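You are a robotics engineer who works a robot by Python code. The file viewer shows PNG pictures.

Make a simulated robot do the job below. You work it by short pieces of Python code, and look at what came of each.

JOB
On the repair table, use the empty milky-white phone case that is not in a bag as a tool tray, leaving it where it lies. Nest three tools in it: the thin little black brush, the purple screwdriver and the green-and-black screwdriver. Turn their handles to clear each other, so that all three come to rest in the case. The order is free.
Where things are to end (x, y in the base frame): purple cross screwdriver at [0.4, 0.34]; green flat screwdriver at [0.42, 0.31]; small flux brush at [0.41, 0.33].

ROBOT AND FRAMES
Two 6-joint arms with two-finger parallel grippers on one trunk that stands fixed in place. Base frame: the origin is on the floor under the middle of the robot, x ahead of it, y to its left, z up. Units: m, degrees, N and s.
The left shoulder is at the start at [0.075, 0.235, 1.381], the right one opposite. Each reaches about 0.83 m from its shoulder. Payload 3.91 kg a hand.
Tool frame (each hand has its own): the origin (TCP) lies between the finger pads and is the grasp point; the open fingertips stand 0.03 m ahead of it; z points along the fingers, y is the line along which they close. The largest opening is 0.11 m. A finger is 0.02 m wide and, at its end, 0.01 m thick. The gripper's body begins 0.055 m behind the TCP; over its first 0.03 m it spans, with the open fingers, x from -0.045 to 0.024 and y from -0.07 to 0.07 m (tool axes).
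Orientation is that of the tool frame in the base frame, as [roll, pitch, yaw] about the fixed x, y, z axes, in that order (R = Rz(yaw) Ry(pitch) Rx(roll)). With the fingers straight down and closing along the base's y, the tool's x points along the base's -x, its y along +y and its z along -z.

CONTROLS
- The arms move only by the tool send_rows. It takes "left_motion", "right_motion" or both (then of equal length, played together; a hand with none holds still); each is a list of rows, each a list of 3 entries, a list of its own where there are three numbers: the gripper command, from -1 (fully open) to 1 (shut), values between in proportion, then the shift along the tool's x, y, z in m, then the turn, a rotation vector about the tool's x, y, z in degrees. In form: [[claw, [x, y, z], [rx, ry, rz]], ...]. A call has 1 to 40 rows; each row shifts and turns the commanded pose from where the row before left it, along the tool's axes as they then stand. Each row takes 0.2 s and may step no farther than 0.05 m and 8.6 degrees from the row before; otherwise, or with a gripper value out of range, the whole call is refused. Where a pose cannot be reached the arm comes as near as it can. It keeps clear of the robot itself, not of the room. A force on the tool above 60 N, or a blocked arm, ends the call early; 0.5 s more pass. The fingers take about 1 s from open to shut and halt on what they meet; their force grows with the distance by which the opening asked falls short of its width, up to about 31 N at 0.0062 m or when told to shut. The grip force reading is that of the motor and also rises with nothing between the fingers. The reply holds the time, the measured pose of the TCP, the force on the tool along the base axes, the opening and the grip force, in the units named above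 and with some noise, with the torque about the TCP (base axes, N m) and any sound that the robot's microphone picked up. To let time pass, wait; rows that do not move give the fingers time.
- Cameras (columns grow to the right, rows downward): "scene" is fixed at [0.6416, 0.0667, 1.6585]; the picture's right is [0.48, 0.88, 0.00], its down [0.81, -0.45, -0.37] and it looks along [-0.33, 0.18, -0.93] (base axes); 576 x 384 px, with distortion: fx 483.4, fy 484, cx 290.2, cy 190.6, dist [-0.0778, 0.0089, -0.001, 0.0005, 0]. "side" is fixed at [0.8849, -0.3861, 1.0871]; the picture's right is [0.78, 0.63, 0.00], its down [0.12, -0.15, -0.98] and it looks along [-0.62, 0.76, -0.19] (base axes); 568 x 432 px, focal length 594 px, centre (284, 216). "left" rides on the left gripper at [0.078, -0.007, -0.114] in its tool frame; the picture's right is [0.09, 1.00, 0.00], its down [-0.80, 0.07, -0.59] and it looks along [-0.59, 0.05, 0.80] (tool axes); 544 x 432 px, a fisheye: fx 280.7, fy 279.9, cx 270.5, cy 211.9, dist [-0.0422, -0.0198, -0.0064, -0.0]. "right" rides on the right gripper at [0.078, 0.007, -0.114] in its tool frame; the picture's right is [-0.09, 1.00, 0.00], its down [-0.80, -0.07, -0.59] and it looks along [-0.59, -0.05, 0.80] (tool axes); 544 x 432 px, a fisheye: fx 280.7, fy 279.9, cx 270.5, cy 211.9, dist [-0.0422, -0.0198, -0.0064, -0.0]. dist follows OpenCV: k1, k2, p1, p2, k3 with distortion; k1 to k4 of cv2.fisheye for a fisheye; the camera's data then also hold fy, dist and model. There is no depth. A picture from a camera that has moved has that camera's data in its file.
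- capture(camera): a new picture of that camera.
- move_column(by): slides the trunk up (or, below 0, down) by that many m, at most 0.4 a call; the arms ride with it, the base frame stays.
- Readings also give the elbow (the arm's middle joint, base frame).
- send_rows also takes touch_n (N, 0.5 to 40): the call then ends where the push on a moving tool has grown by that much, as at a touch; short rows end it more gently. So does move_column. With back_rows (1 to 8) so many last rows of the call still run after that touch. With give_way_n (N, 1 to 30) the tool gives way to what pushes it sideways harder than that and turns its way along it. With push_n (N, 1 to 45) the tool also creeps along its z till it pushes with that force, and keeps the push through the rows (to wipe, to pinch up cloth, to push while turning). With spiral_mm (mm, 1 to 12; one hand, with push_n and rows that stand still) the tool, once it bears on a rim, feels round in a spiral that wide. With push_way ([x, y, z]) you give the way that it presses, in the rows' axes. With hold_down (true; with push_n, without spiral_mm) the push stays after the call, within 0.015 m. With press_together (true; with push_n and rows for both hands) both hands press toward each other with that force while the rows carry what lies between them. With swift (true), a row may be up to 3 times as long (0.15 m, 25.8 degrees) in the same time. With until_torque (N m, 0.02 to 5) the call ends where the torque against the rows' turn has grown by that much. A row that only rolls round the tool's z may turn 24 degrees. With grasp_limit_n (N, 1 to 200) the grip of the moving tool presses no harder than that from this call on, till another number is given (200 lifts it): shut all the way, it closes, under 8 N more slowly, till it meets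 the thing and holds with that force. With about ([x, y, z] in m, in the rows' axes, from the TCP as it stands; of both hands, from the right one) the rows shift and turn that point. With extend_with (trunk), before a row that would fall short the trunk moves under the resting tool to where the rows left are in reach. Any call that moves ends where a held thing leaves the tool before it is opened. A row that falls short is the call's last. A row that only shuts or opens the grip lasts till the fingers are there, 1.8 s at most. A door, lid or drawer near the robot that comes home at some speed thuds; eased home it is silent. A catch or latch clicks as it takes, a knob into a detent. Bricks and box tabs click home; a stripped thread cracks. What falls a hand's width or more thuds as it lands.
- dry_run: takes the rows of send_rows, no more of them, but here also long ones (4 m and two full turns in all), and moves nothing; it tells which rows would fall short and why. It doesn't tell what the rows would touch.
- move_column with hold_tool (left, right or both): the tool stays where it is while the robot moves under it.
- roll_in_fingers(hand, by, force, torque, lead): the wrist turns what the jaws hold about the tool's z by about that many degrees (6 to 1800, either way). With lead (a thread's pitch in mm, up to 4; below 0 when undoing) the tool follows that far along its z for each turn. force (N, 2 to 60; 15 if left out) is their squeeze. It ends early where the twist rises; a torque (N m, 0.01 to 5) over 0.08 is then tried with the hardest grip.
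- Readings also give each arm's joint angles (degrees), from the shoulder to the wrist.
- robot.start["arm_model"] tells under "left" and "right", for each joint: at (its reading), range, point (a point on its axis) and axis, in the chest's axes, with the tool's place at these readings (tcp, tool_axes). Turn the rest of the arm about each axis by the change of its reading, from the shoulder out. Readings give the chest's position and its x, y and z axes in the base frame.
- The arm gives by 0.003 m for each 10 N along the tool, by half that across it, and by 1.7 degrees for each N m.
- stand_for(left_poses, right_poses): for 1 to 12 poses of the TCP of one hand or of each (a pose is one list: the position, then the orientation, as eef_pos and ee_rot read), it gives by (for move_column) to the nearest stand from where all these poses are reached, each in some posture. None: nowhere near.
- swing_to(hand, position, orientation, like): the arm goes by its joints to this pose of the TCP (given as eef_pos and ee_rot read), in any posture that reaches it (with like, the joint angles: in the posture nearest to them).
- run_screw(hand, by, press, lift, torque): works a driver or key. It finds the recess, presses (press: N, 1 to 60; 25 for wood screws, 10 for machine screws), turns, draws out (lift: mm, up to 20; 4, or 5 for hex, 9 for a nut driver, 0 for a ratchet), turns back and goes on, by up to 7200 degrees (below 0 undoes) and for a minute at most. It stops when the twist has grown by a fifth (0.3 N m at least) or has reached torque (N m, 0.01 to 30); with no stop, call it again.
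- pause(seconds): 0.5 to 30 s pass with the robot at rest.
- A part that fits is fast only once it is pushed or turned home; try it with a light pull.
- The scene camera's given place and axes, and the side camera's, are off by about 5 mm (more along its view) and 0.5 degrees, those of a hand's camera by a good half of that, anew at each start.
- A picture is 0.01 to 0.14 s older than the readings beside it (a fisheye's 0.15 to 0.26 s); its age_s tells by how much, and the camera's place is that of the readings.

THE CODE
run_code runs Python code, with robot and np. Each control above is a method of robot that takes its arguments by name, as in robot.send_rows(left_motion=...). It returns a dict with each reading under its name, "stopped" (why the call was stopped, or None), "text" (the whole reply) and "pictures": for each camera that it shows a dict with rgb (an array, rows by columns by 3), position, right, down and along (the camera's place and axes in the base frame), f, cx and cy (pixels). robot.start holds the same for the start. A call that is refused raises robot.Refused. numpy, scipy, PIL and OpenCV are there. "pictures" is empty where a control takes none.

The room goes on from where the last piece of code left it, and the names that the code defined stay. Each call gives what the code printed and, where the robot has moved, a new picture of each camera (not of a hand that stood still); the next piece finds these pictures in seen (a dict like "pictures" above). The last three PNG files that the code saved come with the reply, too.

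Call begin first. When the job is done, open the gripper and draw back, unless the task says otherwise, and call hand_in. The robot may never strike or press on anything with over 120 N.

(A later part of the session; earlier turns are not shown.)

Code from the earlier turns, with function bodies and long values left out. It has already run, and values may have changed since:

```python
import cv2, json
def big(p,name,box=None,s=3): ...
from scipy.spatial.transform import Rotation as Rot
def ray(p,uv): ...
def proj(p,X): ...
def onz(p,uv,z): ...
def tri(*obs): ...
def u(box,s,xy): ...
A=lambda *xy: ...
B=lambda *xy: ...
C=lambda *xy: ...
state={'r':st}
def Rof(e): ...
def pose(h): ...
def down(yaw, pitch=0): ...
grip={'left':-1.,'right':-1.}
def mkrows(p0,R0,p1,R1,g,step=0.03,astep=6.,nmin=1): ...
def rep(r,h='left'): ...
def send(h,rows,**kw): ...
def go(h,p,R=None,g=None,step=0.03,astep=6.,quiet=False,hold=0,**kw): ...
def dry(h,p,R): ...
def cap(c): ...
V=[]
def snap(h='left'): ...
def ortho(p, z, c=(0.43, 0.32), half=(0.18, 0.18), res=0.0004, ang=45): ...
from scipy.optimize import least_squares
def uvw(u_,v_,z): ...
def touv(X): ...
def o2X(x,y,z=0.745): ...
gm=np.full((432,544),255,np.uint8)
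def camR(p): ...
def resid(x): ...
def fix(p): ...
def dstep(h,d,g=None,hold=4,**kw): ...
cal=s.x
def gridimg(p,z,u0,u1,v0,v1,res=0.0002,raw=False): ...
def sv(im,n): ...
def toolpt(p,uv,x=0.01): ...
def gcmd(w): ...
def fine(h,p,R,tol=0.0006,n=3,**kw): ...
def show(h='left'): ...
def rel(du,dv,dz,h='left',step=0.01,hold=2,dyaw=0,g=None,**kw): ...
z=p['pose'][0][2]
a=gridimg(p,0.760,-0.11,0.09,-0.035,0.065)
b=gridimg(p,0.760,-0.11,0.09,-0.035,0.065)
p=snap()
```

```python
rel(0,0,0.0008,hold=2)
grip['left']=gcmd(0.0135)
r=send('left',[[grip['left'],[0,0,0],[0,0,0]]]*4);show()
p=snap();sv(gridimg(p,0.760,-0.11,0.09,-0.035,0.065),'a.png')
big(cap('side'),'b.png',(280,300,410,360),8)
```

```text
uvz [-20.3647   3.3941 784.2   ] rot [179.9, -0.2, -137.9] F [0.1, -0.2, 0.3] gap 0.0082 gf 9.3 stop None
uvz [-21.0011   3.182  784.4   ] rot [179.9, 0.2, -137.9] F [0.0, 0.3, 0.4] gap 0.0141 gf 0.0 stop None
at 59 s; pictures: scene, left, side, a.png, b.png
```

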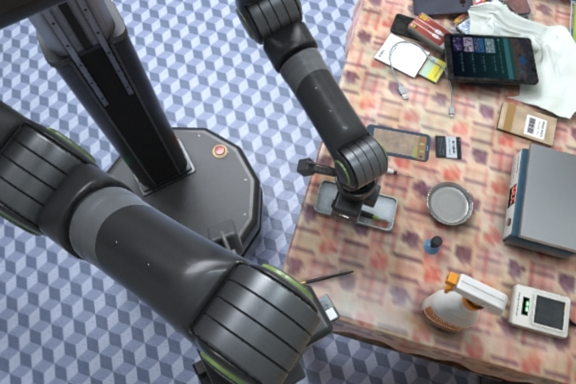

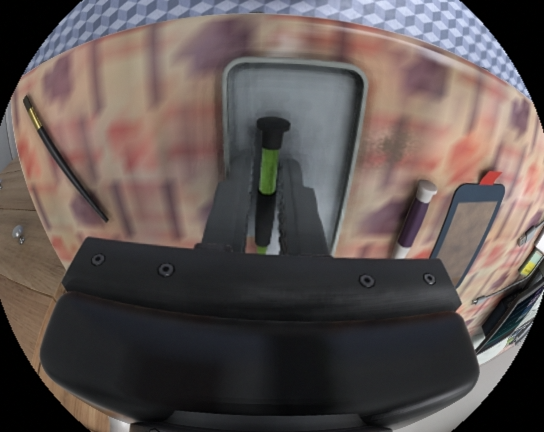

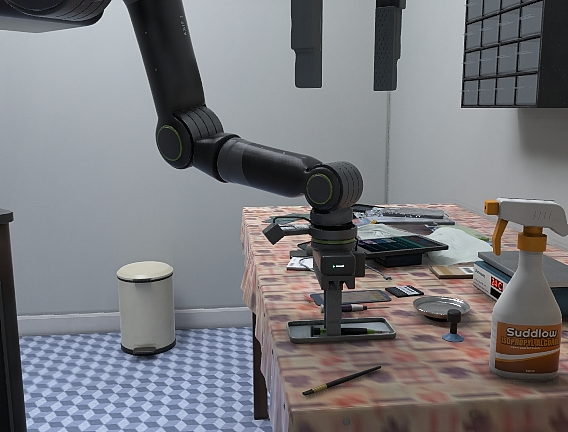

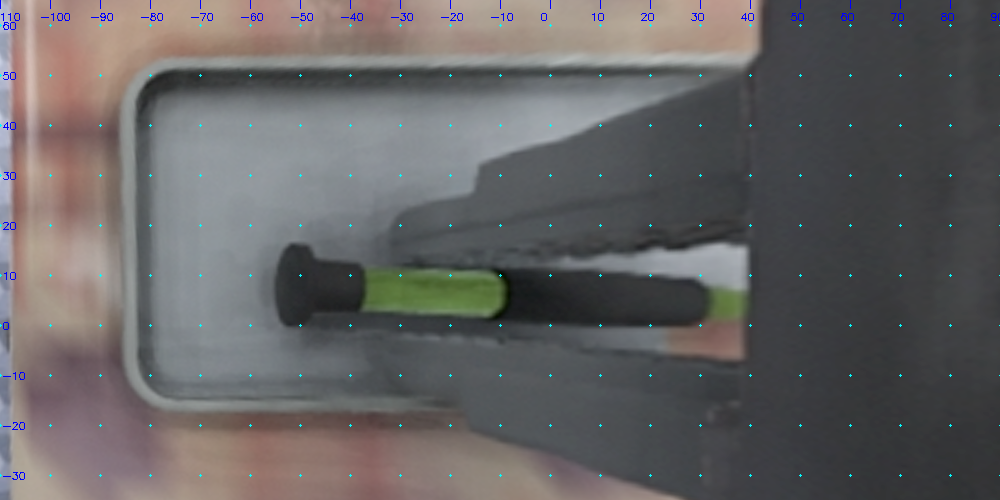

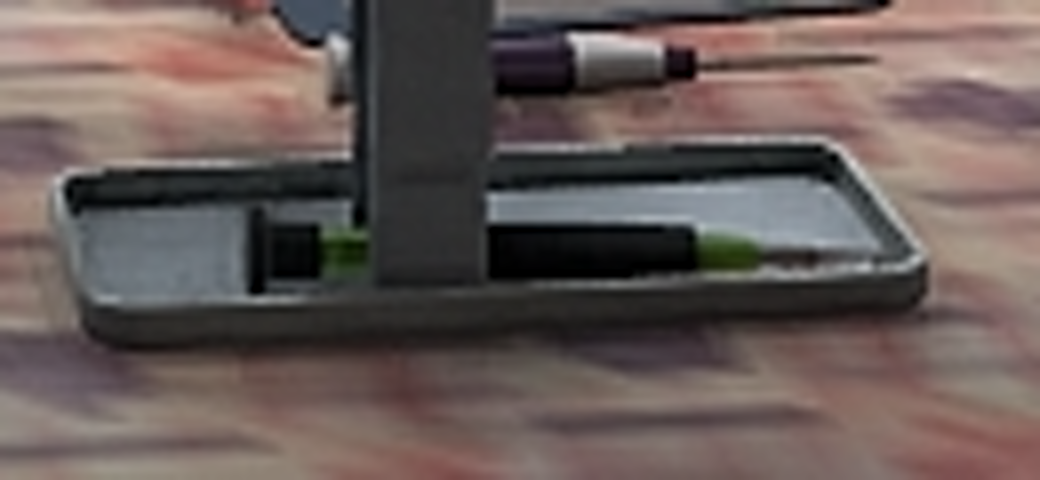

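```python
half=0.25;res=0.0006
def omask(p):
    q=dict(p);q['rgb']=gm2 if p.get('narrow') else gm
    return ortho(q,0.7502,half=(half,half),res=res)>250
gm2=gm.copy();gm2[145:,140:400]=0;gm2[50:,235:300]=0
us=-half+np.arange(len(np.arange(-half,half,res)))*res; uu,vv=np.meshgrid(us,-us)
free=(uu>-0.1)&(vv>-0.2)
for (a,b,c,d) in [(-0.1,0.083,-0.028,0.062),(-0.025,0.105,0.095,0.124),(-0.028,0.11,-0.095,-0.068),(0.14,0.3,-0.3,0.12),(-0.04,0.3,0.135,0.3)]:
    free&=~((uu>a)&(uu<b)&(vv>c)&(vv<d))
free&=~((abs((vv+0.172)-(uu+0.0875)*60/108)<0.012)&(uu<0.03))
def feat(o,m):
    f=cv2.GaussianBlur(o.astype(np.float32),(0,0),1.5);m=m.astype(np.float32)[...,None]
    return f/(cv2.GaussianBlur(f*m,(0,0),14)/(cv2.GaussianBlur(m,(0,0),14)[...,None]+1e-3)+5)-1
def moved(p,e):
    q=dict(p);R=Rot.from_rotvec(e[:3]).as_matrix()@camR(p);q['right'],q['down'],q['along']=R.T;q['position']=p['position']+e[3:];return q
acc=0;wt=0
for k in range(8):
    q=moved(fix(V[k]),cal[7+6*k:13+6*k]);m=omask(q)&free;f=feat(ortho(q,0.7502,half=(half,half),res=res),m)
    w=np.minimum(cv2.distanceTransform(omask(q).astype(np.uint8),cv2.DIST_L2,3),30)*m
    acc=acc+f*w[...,None];wt=wt+w
MAP=(acc/(wt[...,None]+1e-6)).astype(np.float32);MM=wt>3
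def vpose(p,verbose=True):
    q=fix(p);q['narrow']=True;m=omask(q)&free;f=feat(ortho(q,0.7502,half=(half,half),res=res),m).astype(np.float32)
    h=18;S=10;a_=[];b_=[]
    for y in range(h+S,f.shape[0]-h-S-1,12):
      for x in range(h+S,f.shape[1]-h-S-1,12):
        if not (m[y-h:y+h+1,x-h:x+h+1].all() and MM[y-h:y+h+1,x-h:x+h+1].all()): continue
        c=cv2.matchTemplate(MAP[y-h-S:y+h+S+1,x-h-S:x+h+S+1],f[y-h:y+h+1,x-h:x+h+1],cv2.TM_CCOEFF_NORMED)
        _,mx,_,(a,b)=cv2.minMaxLoc(c)
        if mx<0.8 or min(a,b)<1 or max(a,b)>2*S-1: continue
        dx=0.5*(c[b,a-1]-c[b,a+1])/(c[b,a-1]-2*c[b,a]+c[b,a+1]);dy=0.5*(c[b-1,a]-c[b+1,a])/(c[b-1,a]-2*c[b,a]+c[b+1,a])
        a_.append(o2X(x,y,0.7502));b_.append(o2X(x+a-S+dx,y+b-S+dy,0.7502))
    a_=np.array(a_);b_=np.array(b_);d=a_-q['position']
    def rs(e):
        w=Rot.from_rotvec(e[:3]).apply(d);T=q['position']+e[3:]
        return np.r_[((T+w*((0.7502-T[2])/w[:,2])[:,None]-b_)[:,:2]/0.0005).ravel(),e[:3]/0.003,e[3:]/0.002]
    s=least_squares(rs,np.zeros(6),loss='soft_l1',x_scale=0.001);e=s.x
    P,R=p['pose'];P2=q['position']+e[3:]+Rot.from_rotvec(e[:3]).apply(P-q['position'])
    if verbose: print(len(a_),'read',touv(P)*1000,'seen',touv(P2)*1000,'drot',np.degrees(e[:3]))
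    q=moved(q,e);q['tcp']=P2;return q
for p in V[8:]: vpose(p)
```

```text
103 read [ 31.1127 -55.0129 806.3   ] seen [ 29.9063 -55.8382 806.0262] drot [-0.0105  0.0507  0.0532]
77 read [ 29.7692 -54.6594 780.2   ] seen [ 29.1712 -54.521  779.9647] drot [ 0.0475 -0.06    0.0078]
101 read [ 35.8503 -83.3679 805.1   ] seen [ 35.9236 -85.0566 805.3553] drot [ 0.1934 -0.0785  0.0133]
83 read [ 34.9311 -83.58   781.1   ] seen [ 34.8658 -83.5456 780.4879] drot [0.0878 0.0525 0.1077]
82 read [ 35.426  -81.6708 783.    ] seen [ 34.8628 -82.427  782.406 ] drot [ 0.033  -0.0044  0.0914]
106 read [ 35.2846 -82.9436 812.7   ] seen [ 34.9671 -82.9517 813.2738] drot [ 0.0107  0.0135 -0.0006]
206 read [-18.6676   1.4142 798.6   ] seen [-19.0171   1.2703 798.1159] drot [-0.017   0.0001  0.0624]
202 read [-21.5668   4.1719 793.    ] seen [-23.1167   4.1602 792.8398] drot [0.0158 0.0359 0.0035]
195 read [-20.2233   4.3841 787.    ] seen [-20.2573   5.4642 786.2036] drot [0.0806 0.0486 0.0701]
190 read [-19.799    3.2527 786.7   ] seen [-19.5764   2.7115 787.2224] drot [ 0.0846 -0.0651  0.0621]
188 read [-21.0011   3.182  784.4   ] seen [-21.2958   2.2876 784.8674] drot [ 0.0863 -0.1002 -0.082 ]
at 59 s; pictures: none, as the robot has not moved
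```

```python
rel(-0.002,0.001,-0.001,hold=3)
grip['left']=1
r=send('left',[[1,[0,0,0],[0,0,0]]]*3,grasp_limit_n=7);show()
p=snap();q=vpose(p);a=gridimg(q,0.758,-0.11,0.09,-0.035,0.065,raw=True)
rel(0,0,0.005,step=0.0015)
p=snap();q=vpose(p);b=gridimg(q,0.763,-0.11,0.09,-0.035,0.065,raw=True)
sv(np.vstack([a,b]),'a.png')
big(cap('side'),'b.png',(280,300,410,360),8)
```

```text
uvz [-21.3546   4.5255 783.5   ] rot [179.8, 0.2, -137.9] F [-0.3, 0.1, -0.5] gap 0.0141 gf 0.0 stop None
uvz [-21.7789   4.2426 783.4   ] rot [179.8, 0.1, -137.9] F [0.7, 1.2, -0.3] gap 0.0092 gf 11.0 stop None
188 read [-21.7789   4.2426 783.4   ] seen [-22.1292   4.2839 783.3218] drot [ 0.098  -0.0182 -0.1108]
uvz [-22.486    3.9598 789.1   ] rot [179.9, 0.0, -137.8] F [0.1, 0.0, -0.1] gap 0.0092 gf 10.5 stop None
189 read [-22.486    3.9598 789.1   ] seen [-21.9065   4.6829 789.9403] drot [ 0.1139  0.0183 -0.0251]
at 64 s; pictures: scene, left, side, a.png, b.png
```

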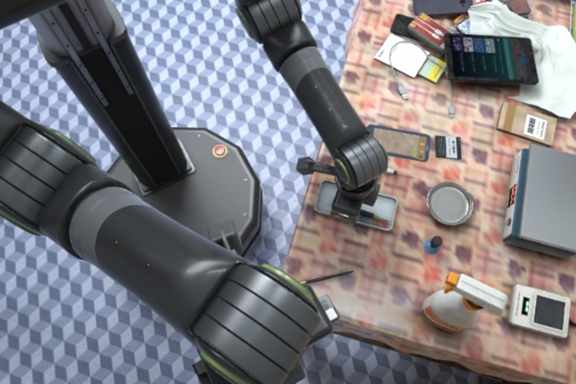

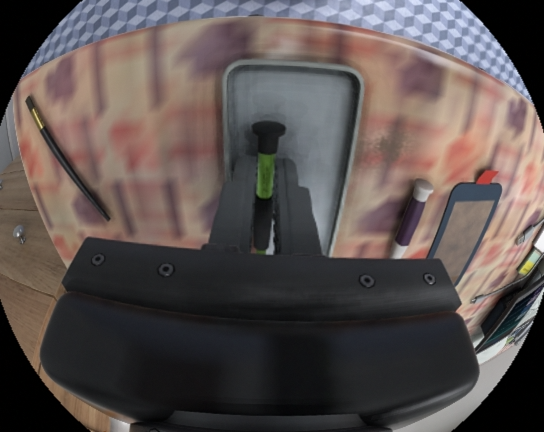

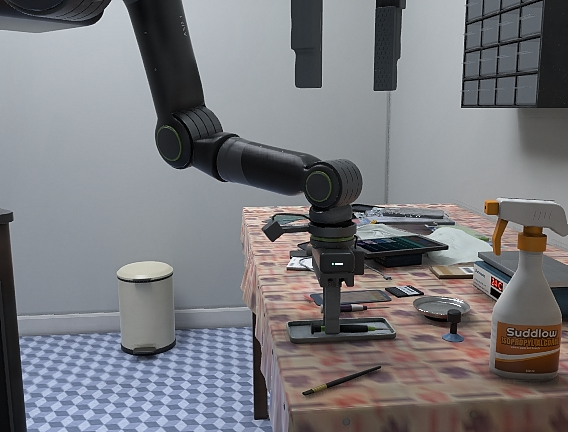

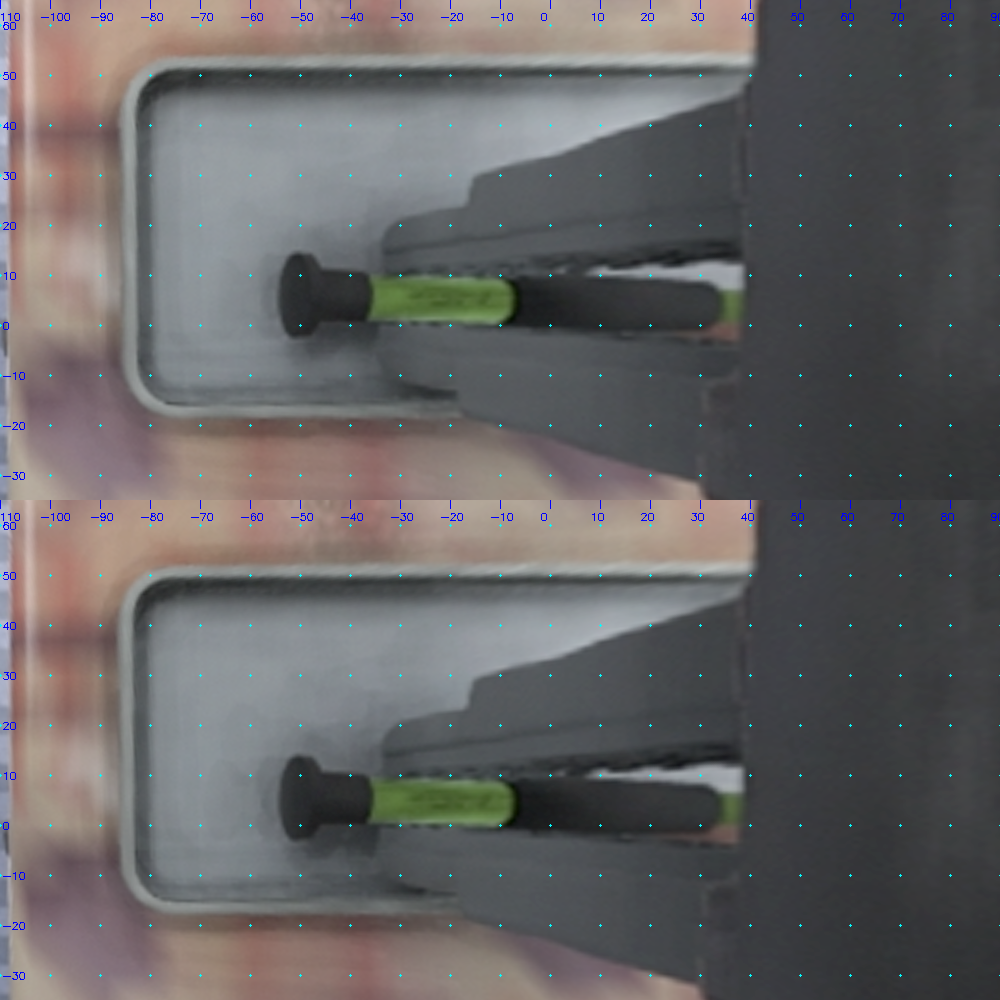

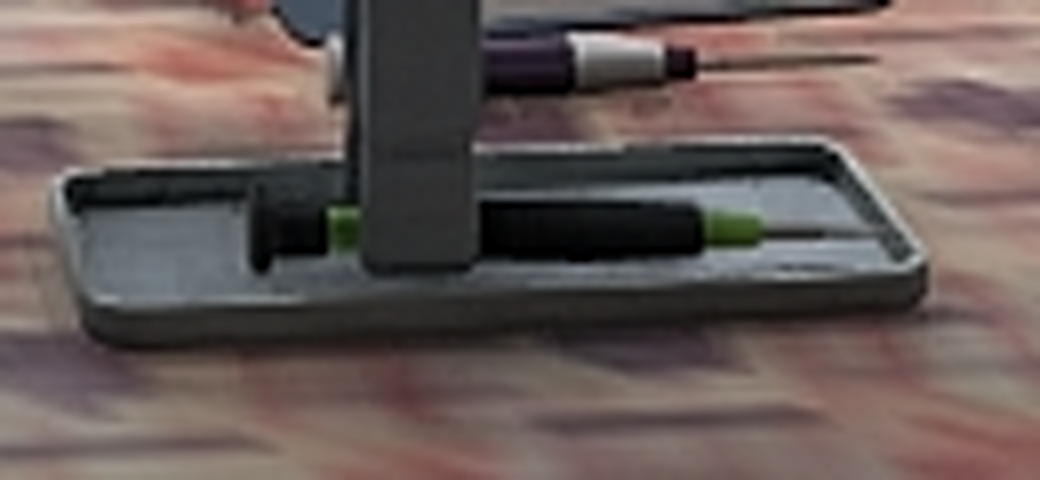

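```python
rel(-0.019,-0.0015,0,step=0.003)
p=snap();q=vpose(p);a=gridimg(q,0.760,-0.11,0.09,-0.035,0.065,raw=True)
sv(a,'a.png')
```

```text
uvz [-40.5172   1.6263 790.5   ] rot [179.9, 0.0, -137.8] F [-0.8, -0.2, -0.7] gap 0.0092 gf 10.4 stop None
161 read [-40.5172   1.6263 790.5   ] seen [-41.3324   2.0051 790.6878] drot [ 0.0698  0.0123 -0.1081]
at 66 s; pictures: scene, left, side, a.png
```

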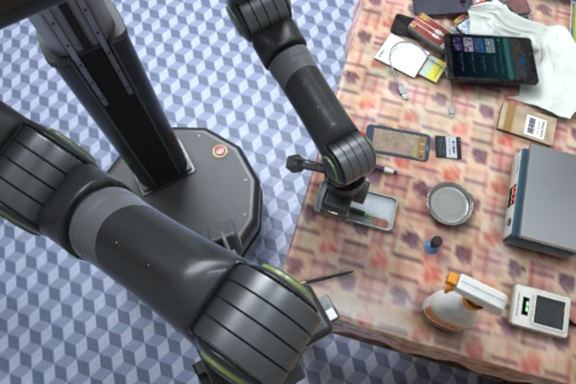

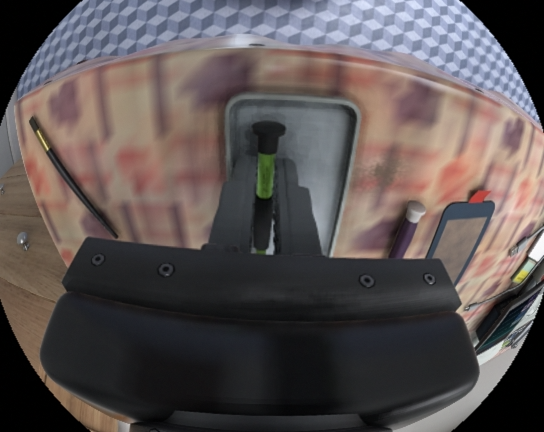

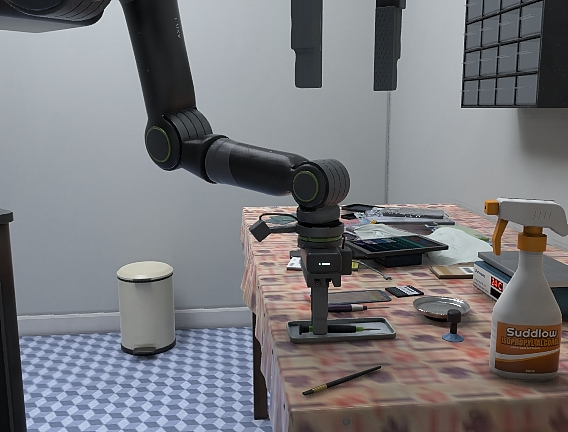

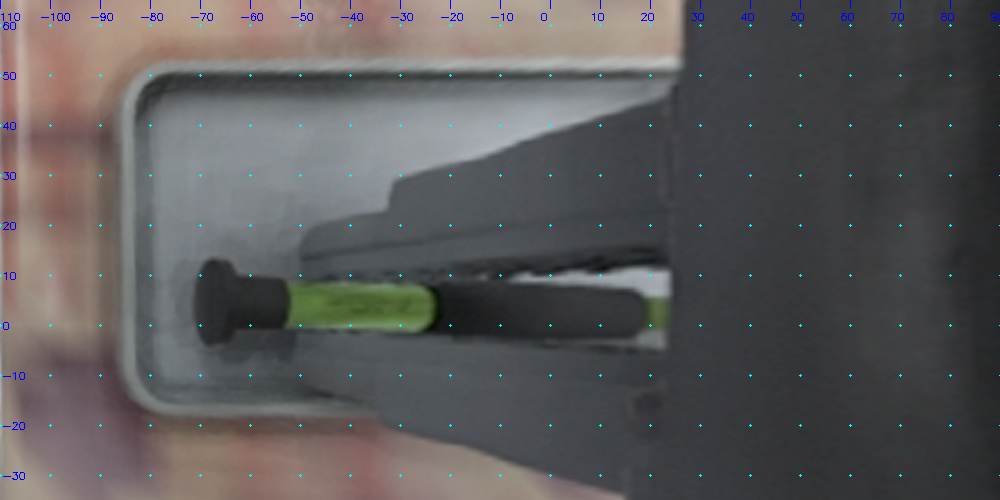

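```python
rel(0,0,-0.0065,step=0.0015,touch_n=3)
print(state['r']['left_finger_gap'])
p=snap();q=vpose(p);a=gridimg(q,0.758,-0.11,0.09,-0.035,0.065,raw=True)
sv(a,'a.png')
big(cap('side'),'b.png',(280,300,410,360),8)
```

```text
uvz [-42.285    0.4243 784.3   ] rot [179.9, 0.1, -137.8] F [-0.2, -0.7, -0.5] gap 0.0092 gf 10.7 stop stopped in row 6 (left hand): the force on the tool changed by as much as was asked; the commanded pose now lies on the row's line, as far along as the tool got
0.0092
152 read [-42.285    0.4243 784.3   ] seen [-42.7974   0.6438 783.6571] drot [-0.0176 -0.0399 -0.0229]
at 68 s; pictures: scene, left, side, a.png, b.png
```

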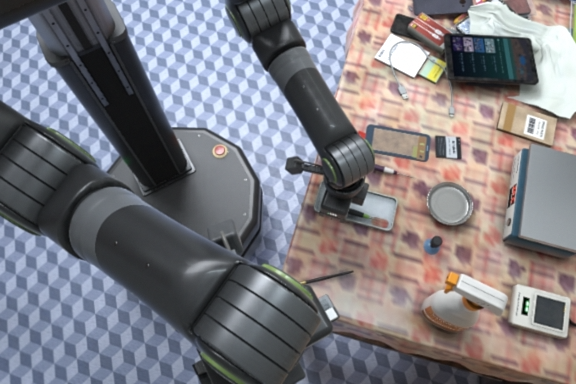

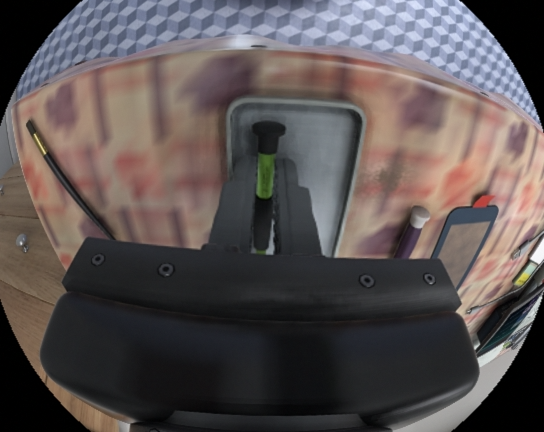

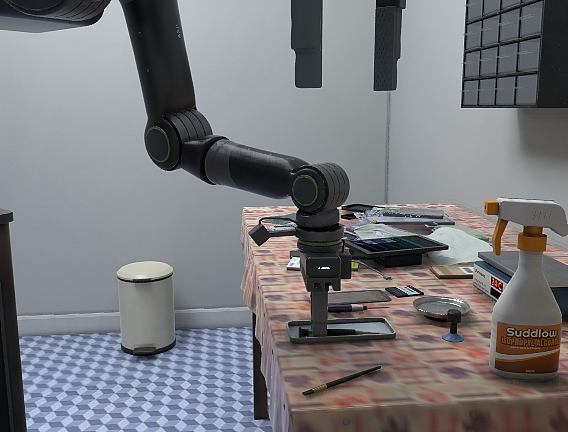

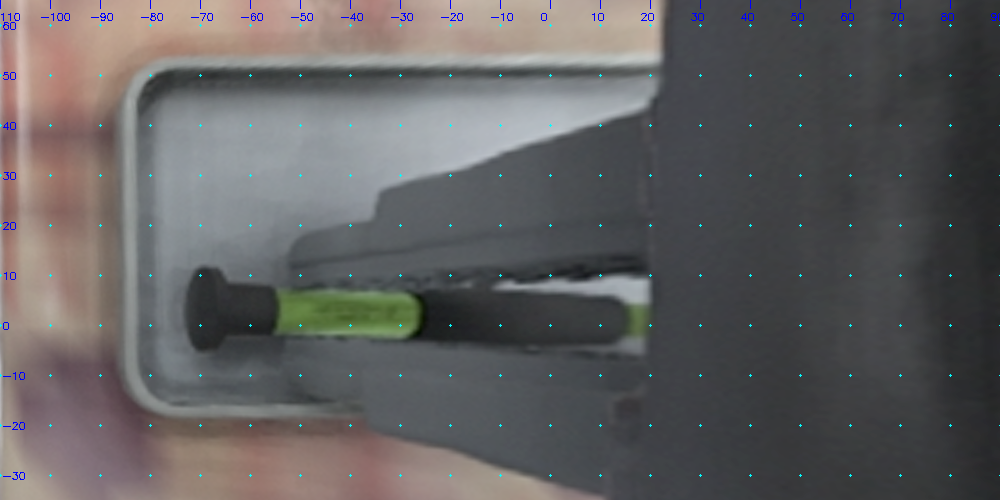

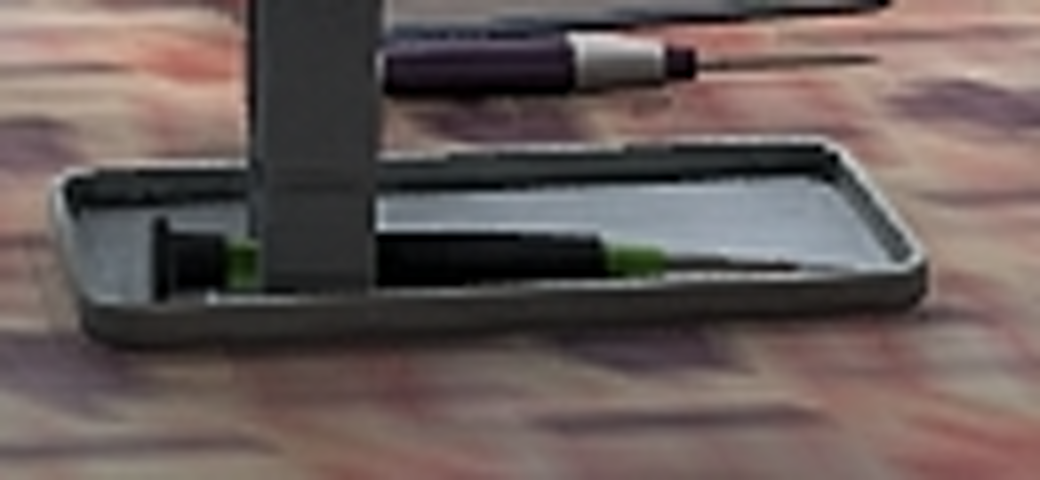

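```python
grip['left']=gcmd(0.0132)
r=send('left',[[grip['left'],[0,0,0],[0,0,0]]]*4);show()
rel(0,0,0.02,step=0.003)
go('left',uvw(0.0,0.02,0.84),down(45),g=gcmd(0.11),step=0.02,hold=2)
p=snap();q=vpose(p);sv(gridimg(q,0.758,-0.11,0.09,-0.035,0.065,raw=True),'a.png')
big(cap('side'),'b.png',(280,300,410,360),8)
```

```text
uvz [-42.3557   1.0607 784.3   ] rot [179.9, 0.0, -137.8] F [0.1, 0.1, 0.3] gap 0.0134 gf 0.0 stop None
uvz [-41.5072   2.0506 805.3   ] rot [180.0, 0.0, -137.8] F [0.3, 0.5, 0.7] gap 0.0134 gf 0.1 stop None
left t 72.7 pos [0.4165 0.3323 0.8396] rot [179.7, 0.2, -135.3] F [0.7, 0.3, 0.4] gap 0.1099 gf 0.1 stop None
309 read [ -0.8485  18.2434 839.6   ] seen [ -1.8603  18.4889 839.2467] drot [ 0.0547 -0.0256 -0.0498]
at 73 s; pictures: scene, left, side, a.png, b.png
```

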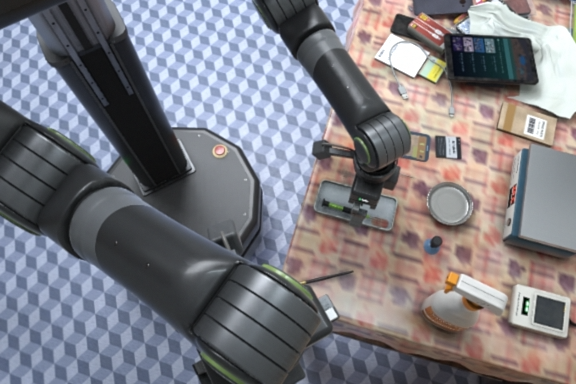

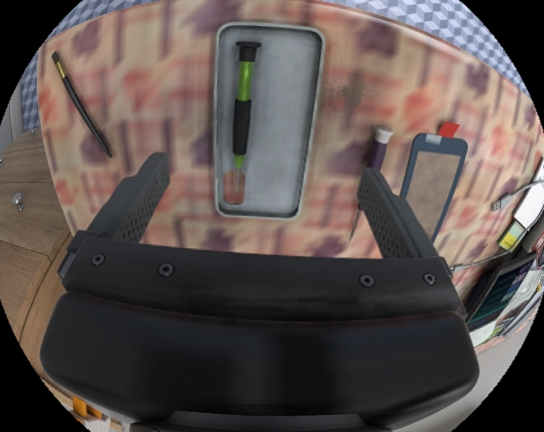

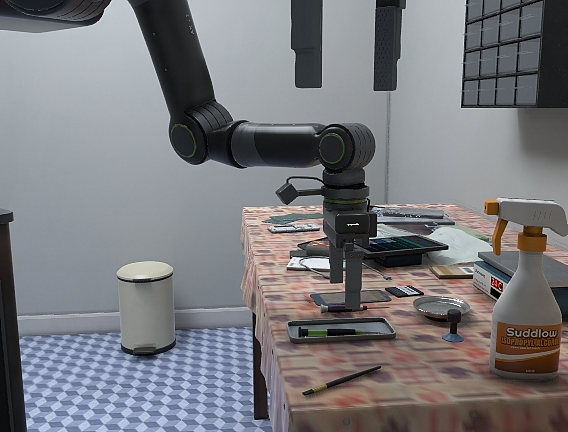

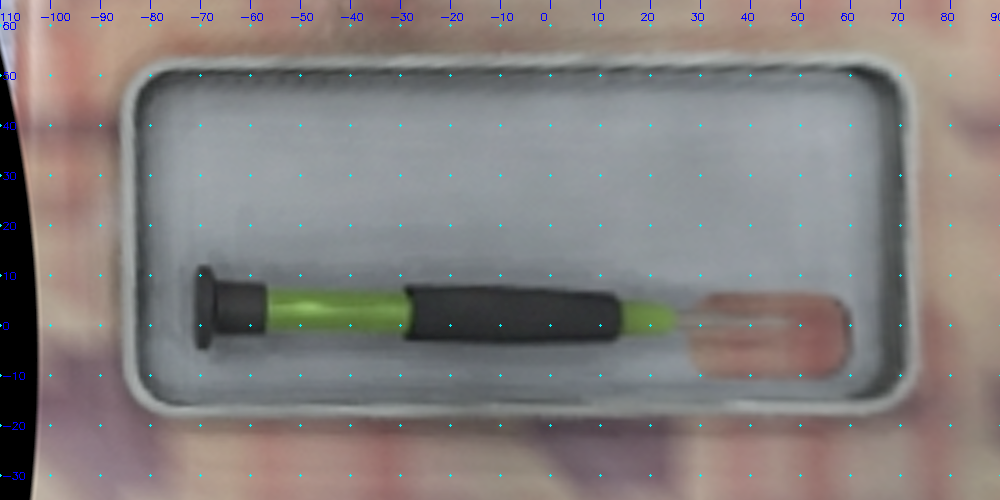

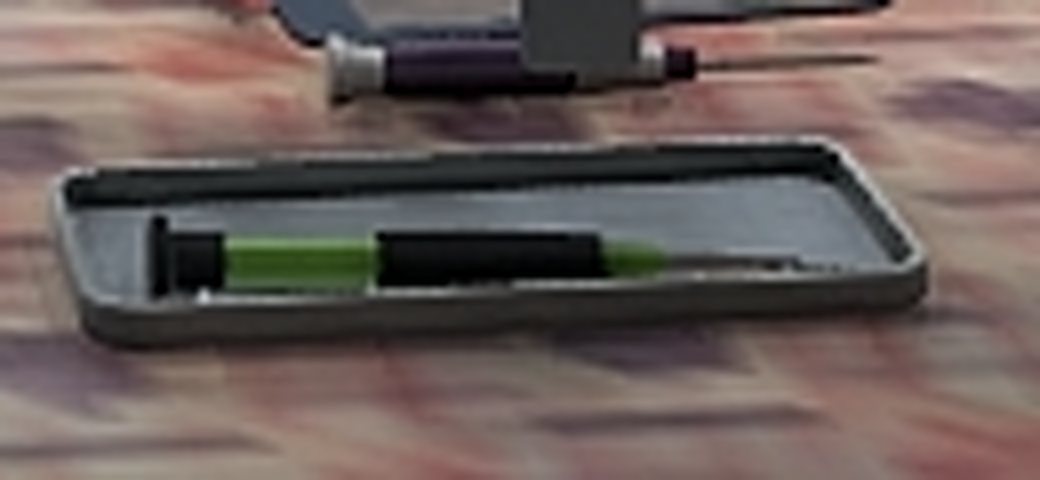

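```python
go('left',uvw(0.018,0.108,0.825),down(45),g=gcmd(0.025),step=0.02,hold=3)
go('left',uvw(0.018,0.108,0.80),down(45),step=0.006,hold=2);show()
p=snap();q=vpose(p);sv(gridimg(q,0.7565,-0.04,0.12,0.07,0.16,raw=True),'a.png')
```

```text
left t 75.4 pos [0.3645 0.4105 0.8239] rot [-179.8, 0.1, -134.9] F [-1.2, -0.1, 0.4] gap 0.0802 gf 0.0 stop None
left t 77.6 pos [0.3678 0.4082 0.8008] rot [180.0, -0.1, -135.1] F [0.1, 1.0, 0.0] gap 0.0471 gf 0.0 stop None
uvz [ 18.3848 106.3489 800.8   ] rot [180.0, -0.1, -135.1] F [0.1, 1.0, 0.0] gap 0.0471 gf 0.0 stop None
164 read [ 18.3848 106.3489 800.8   ] seen [ 17.4467 106.4376 801.992 ] drot [ 0.0093 -0.1241  0.0942]
at 78 s; pictures: scene, left, side, a.png
```

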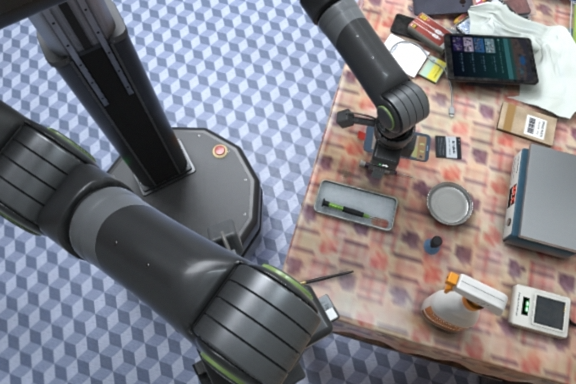

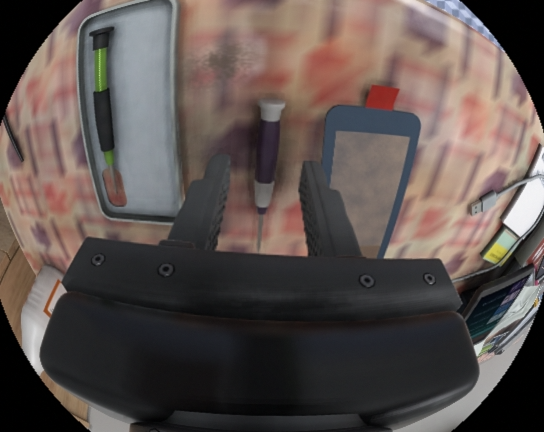

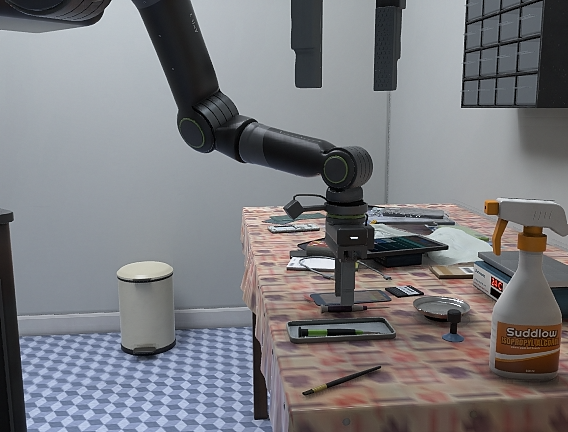

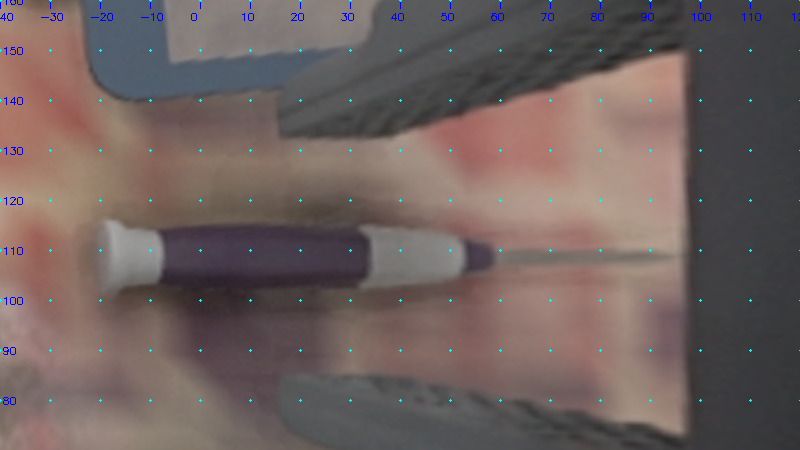

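```python
r=send('left',[[grip['left'],[0,0,0],[0,0,0]]]*4,grasp_limit_n=9);show()
assert state['r']['left_finger_gap']<0.028
rel(0,0.0005,-0.012,step=0.004)
rel(0,0,0.7818-pose('left')[0][2],step=0.002,touch_n=3)
p=snap();q=vpose(p);sv(gridimg(q,0.7565,-0.04,0.12,0.07,0.16,raw=True),'a.png')
```

```text
uvz [ 18.2434 106.6317 801.1   ] rot [179.8, -0.1, -135.1] F [-1.2, 0.9, -0.6] gap 0.0251 gf 0.0 stop None
uvz [ 18.4555 108.258  788.3   ] rot [-179.8, -0.2, -134.8] F [0.2, 0.5, -0.1] gap 0.0251 gf 0.0 stop None
uvz [ 18.6676 107.9045 783.1   ] rot [-179.8, -0.1, -134.8] F [-0.9, 0.1, -0.1] gap 0.0251 gf 0.0 stop None
113 read [ 18.6676 107.9045 783.1   ] seen [ 17.5658 107.8251 782.4553] drot [ 0.0051 -0.0216  0.0674]
at 84 s; pictures: scene, left, side, a.png
```

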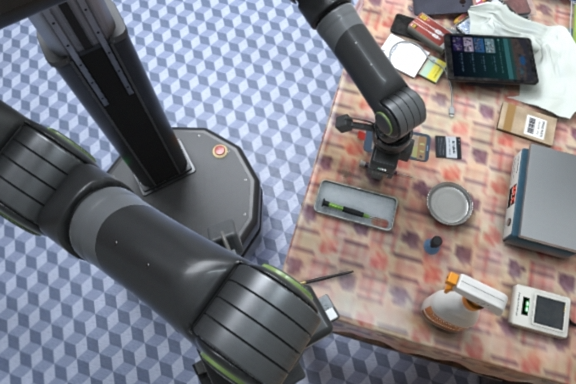

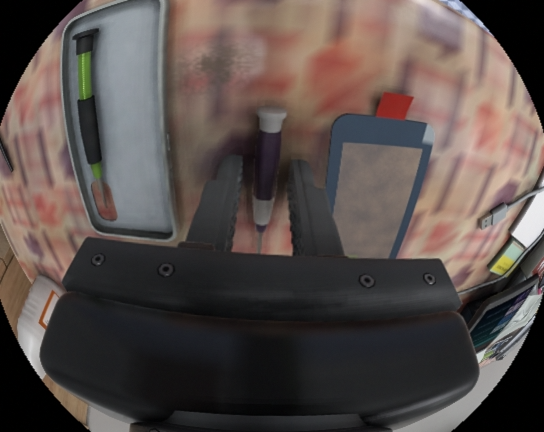

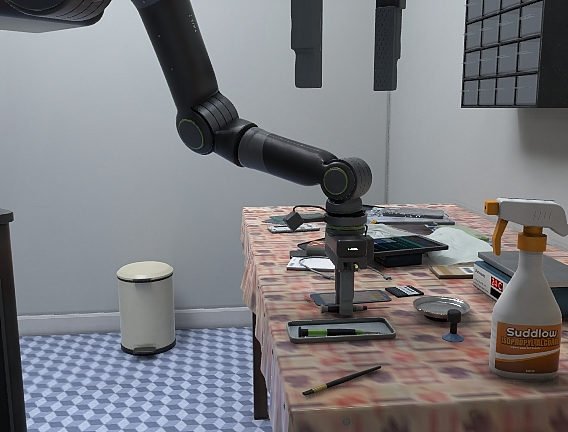

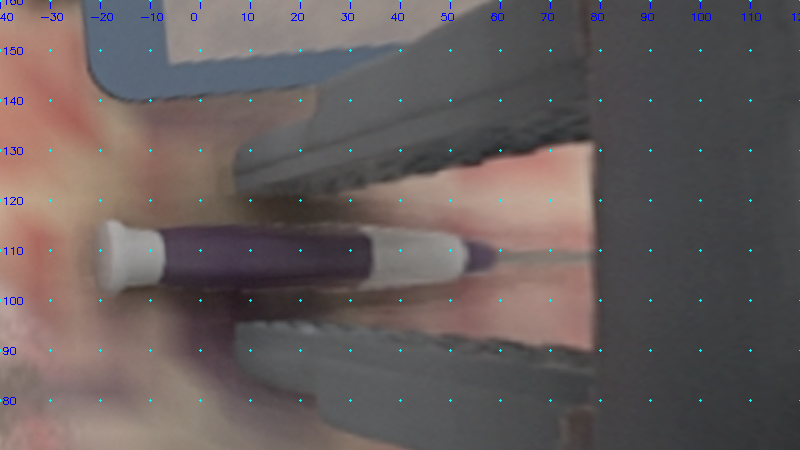

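```python
rel(0,0,-0.0012,hold=3)
grip['left']=1
r=send('left',[[1,[0,0,0],[0,0,0]]]*3,grasp_limit_n=7);show()
pg=snap();qg=vpose(pg);show()
rel(0,0,0.03,step=0.005)
p=snap();q=vpose(p)
sv(np.vstack([gridimg(qg,0.7565,-0.04,0.12,0.07,0.16,raw=True),gridimg(q,0.7565+q['tcp'][2]-qg['tcp'][2],-0.04,0.12,0.07,0.16,raw=True)]),'a.png')
big(cap('side'),'b.png',(280,265,410,345),8)
```

```text
uvz [ 19.2333 108.0459 781.5   ] rot [-179.8, -0.2, -134.8] F [-0.5, 0.3, -0.1] gap 0.0251 gf 0.0 stop None
uvz [ 19.304  107.8338 781.4   ] rot [-179.9, -0.1, -134.8] F [0.1, 0.3, 0.2] gap 0.0127 gf 6.9 stop None
110 read [ 19.304  107.8338 781.4   ] seen [ 18.4086 108.0064 781.5192] drot [ 0.0057 -0.057  -0.0082]
uvz [ 19.304  107.8338 781.4   ] rot [-179.9, -0.1, -134.8] F [0.1, 0.3, 0.2] gap 0.0127 gf 6.9 stop None
uvz [ 17.5362 107.9045 810.4   ] rot [-179.9, -0.1, -134.8] F [0.8, -0.4, -0.5] gap 0.0127 gf 6.7 stop None
201 read [ 17.5362 107.9045 810.4   ] seen [ 17.9348 108.4109 809.5041] drot [-0.0115 -0.0632  0.0035]
at 89 s; pictures: scene, left, side, a.png, b.png
```

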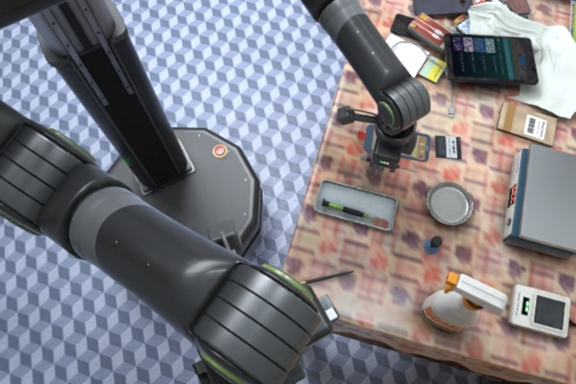

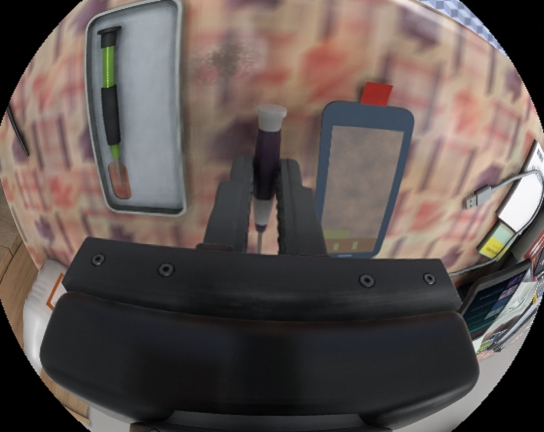

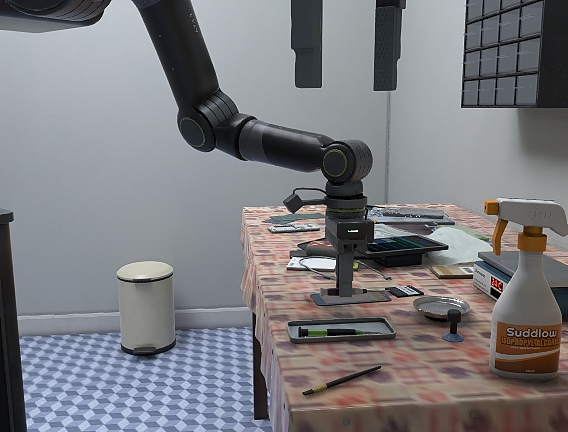

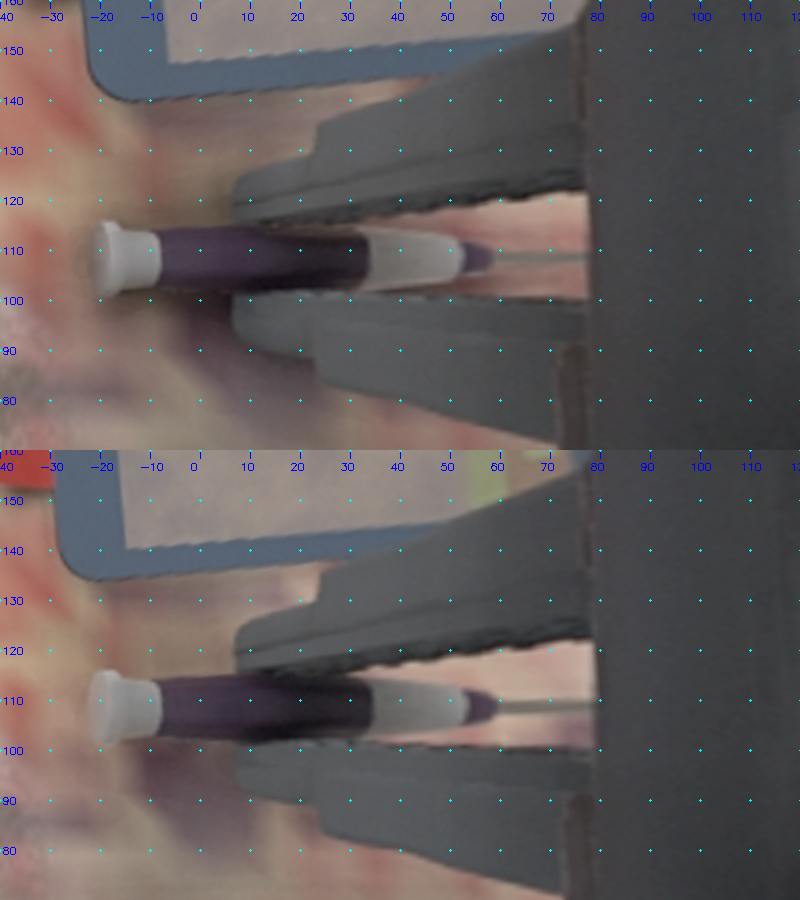

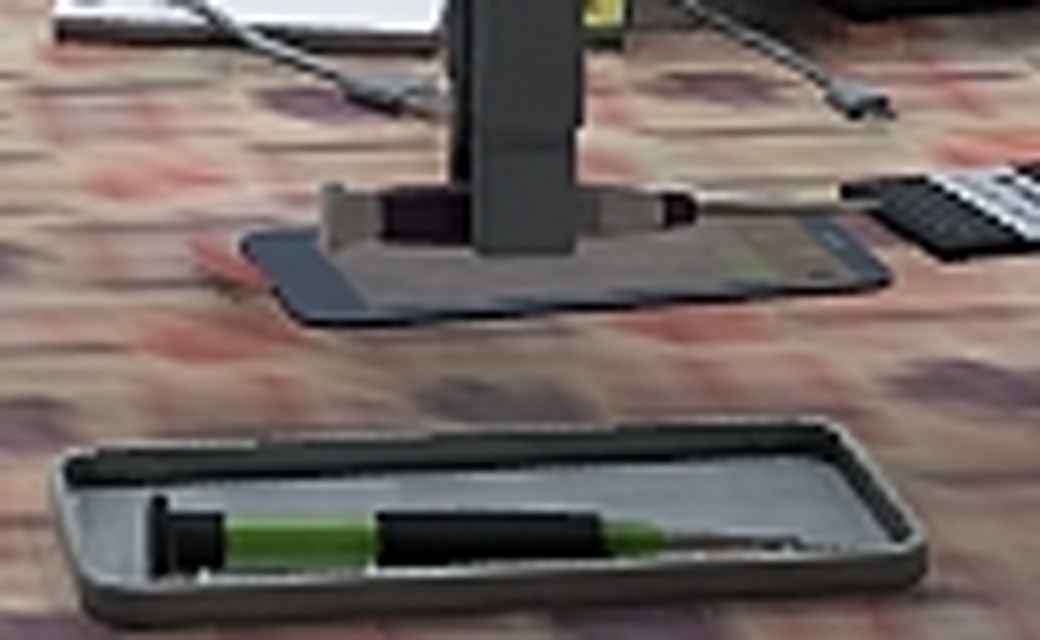

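```python
go('left',uvw(-0.027,0.032,0.81),down(48),step=0.012,hold=2);show()
go('left',uvw(-0.027,0.032,0.795),down(48),step=0.004,hold=2);show()
p=snap();q=vpose(p)
z=q['tcp'][2]
sv(np.vstack([gridimg(q,0.759,-0.11,0.09,-0.035,0.065,raw=True),gridimg(q,z-0.025,-0.11,0.09,-0.035,0.065,raw=True)]),'a.png')
```

```text
left t 91.3 pos [0.3874 0.3236 0.8103] rot [179.9, -0.2, -132.4] F [0.4, -0.6, -0.1] gap 0.0127 gf 7.5 stop None
uvz [-27.5772  32.6683 810.3   ] rot [179.9, -0.2, -132.4] F [0.4, -0.6, -0.1] gap 0.0127 gf 7.5 stop None
left t 92.5 pos [0.3895 0.3251 0.7955] rot [179.8, 0.1, -131.8] F [0.0, 0.0, -0.5] gap 0.0127 gf 6.7 stop None
uvz [-25.0316  32.2441 795.5   ] rot [179.8, 0.1, -131.8] F [0.0, 0.0, -0.5] gap 0.0127 gf 6.7 stop None
232 read [-25.0316  32.2441 795.5   ] seen [-24.5112  32.6611 794.7813] drot [ 0.1014 -0.0234  0.0182]
at 93 s; pictures: scene, left, side, a.png
```

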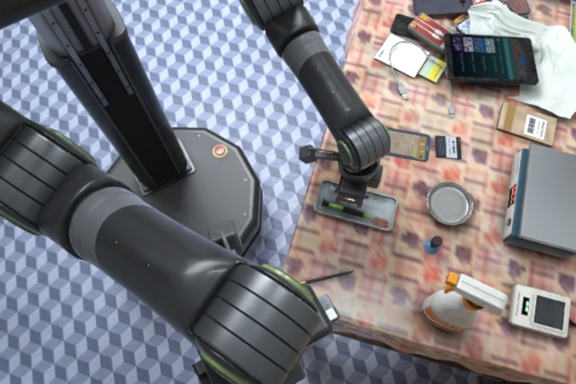

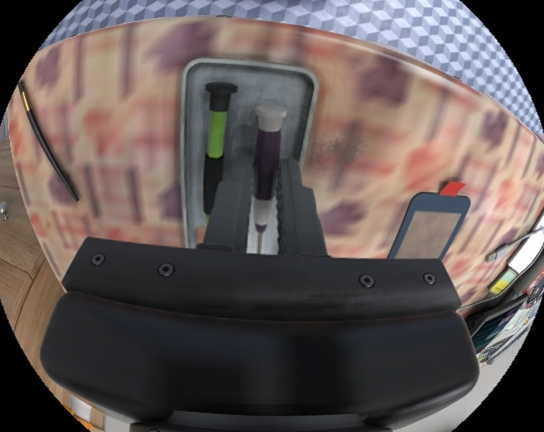

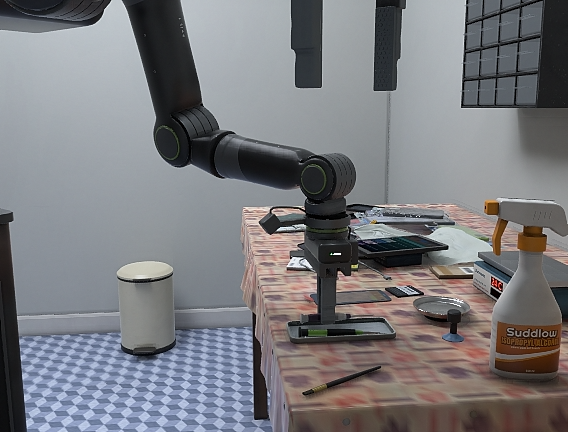

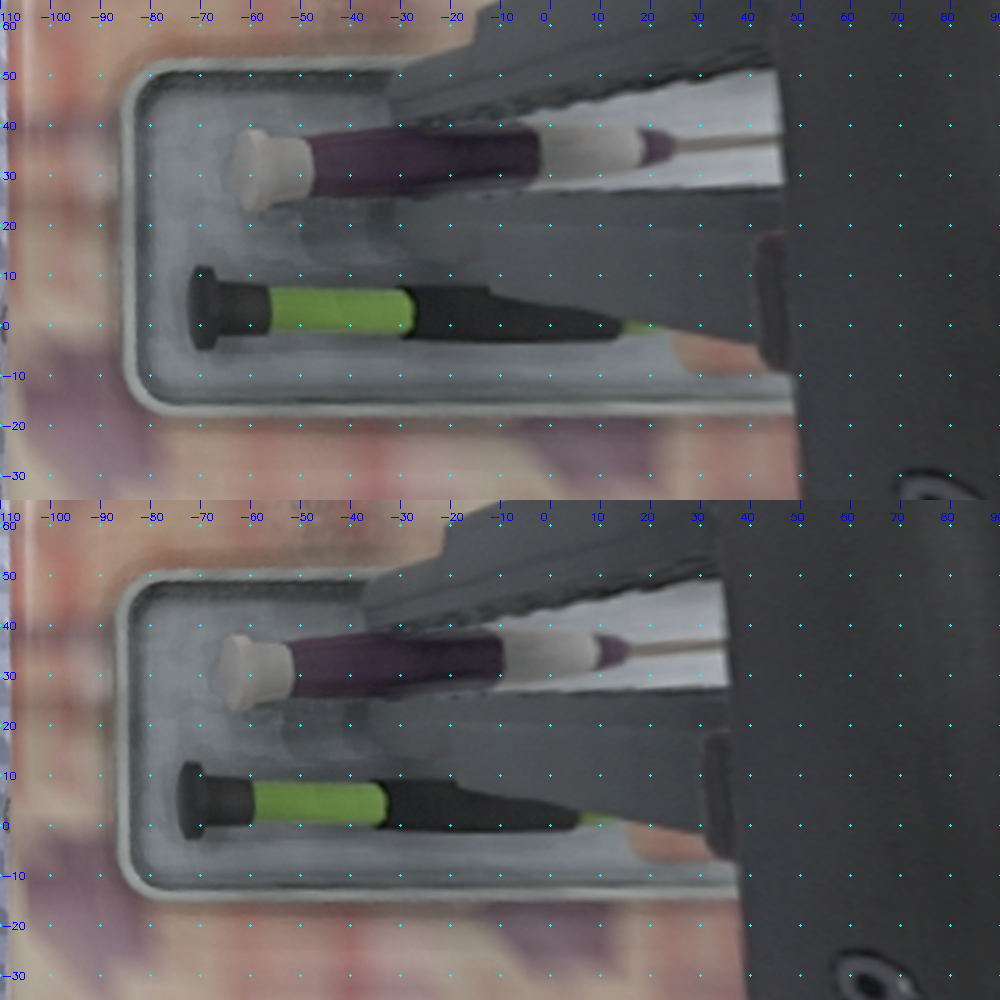

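```python
rel(-0.0015,-0.0008,-0.0065,step=0.0015,touch_n=3)
p=snap();q=vpose(p);a=gridimg(q,0.759,-0.11,0.09,-0.035,0.065,raw=True)
if not state['r']['stopped']:
    rel(0,0,0.7830-pose('left')[0][2],step=0.0015,touch_n=3)
p=snap();q=vpose(p);b=gridimg(q,0.758,-0.11,0.09,-0.035,0.065,raw=True)
sv(np.vstack([a,b]),'a.png')
big(cap('side'),'b.png',(280,300,410,360),8)
```

```text
uvz [-27.86    30.1227 788.9   ] rot [179.8, 0.1, -131.8] F [0.3, -0.9, 0.0] gap 0.0127 gf 7.3 stop None
223 read [-27.86    30.1227 788.9   ] seen [-28.8205  30.3497 788.2038] drot [ 0.0679 -0.0328 -0.0997]
uvz [-27.6479  31.6077 781.4   ] rot [179.8, 0.1, -131.8] F [0.2, 0.1, 0.6] gap 0.0127 gf 6.9 stop None
204 read [-27.6479  31.6077 781.4   ] seen [-27.9933  31.299  782.0154] drot [0.0033 0.0073 0.0091]
at 97 s; pictures: scene, left, side, a.png, b.png
```

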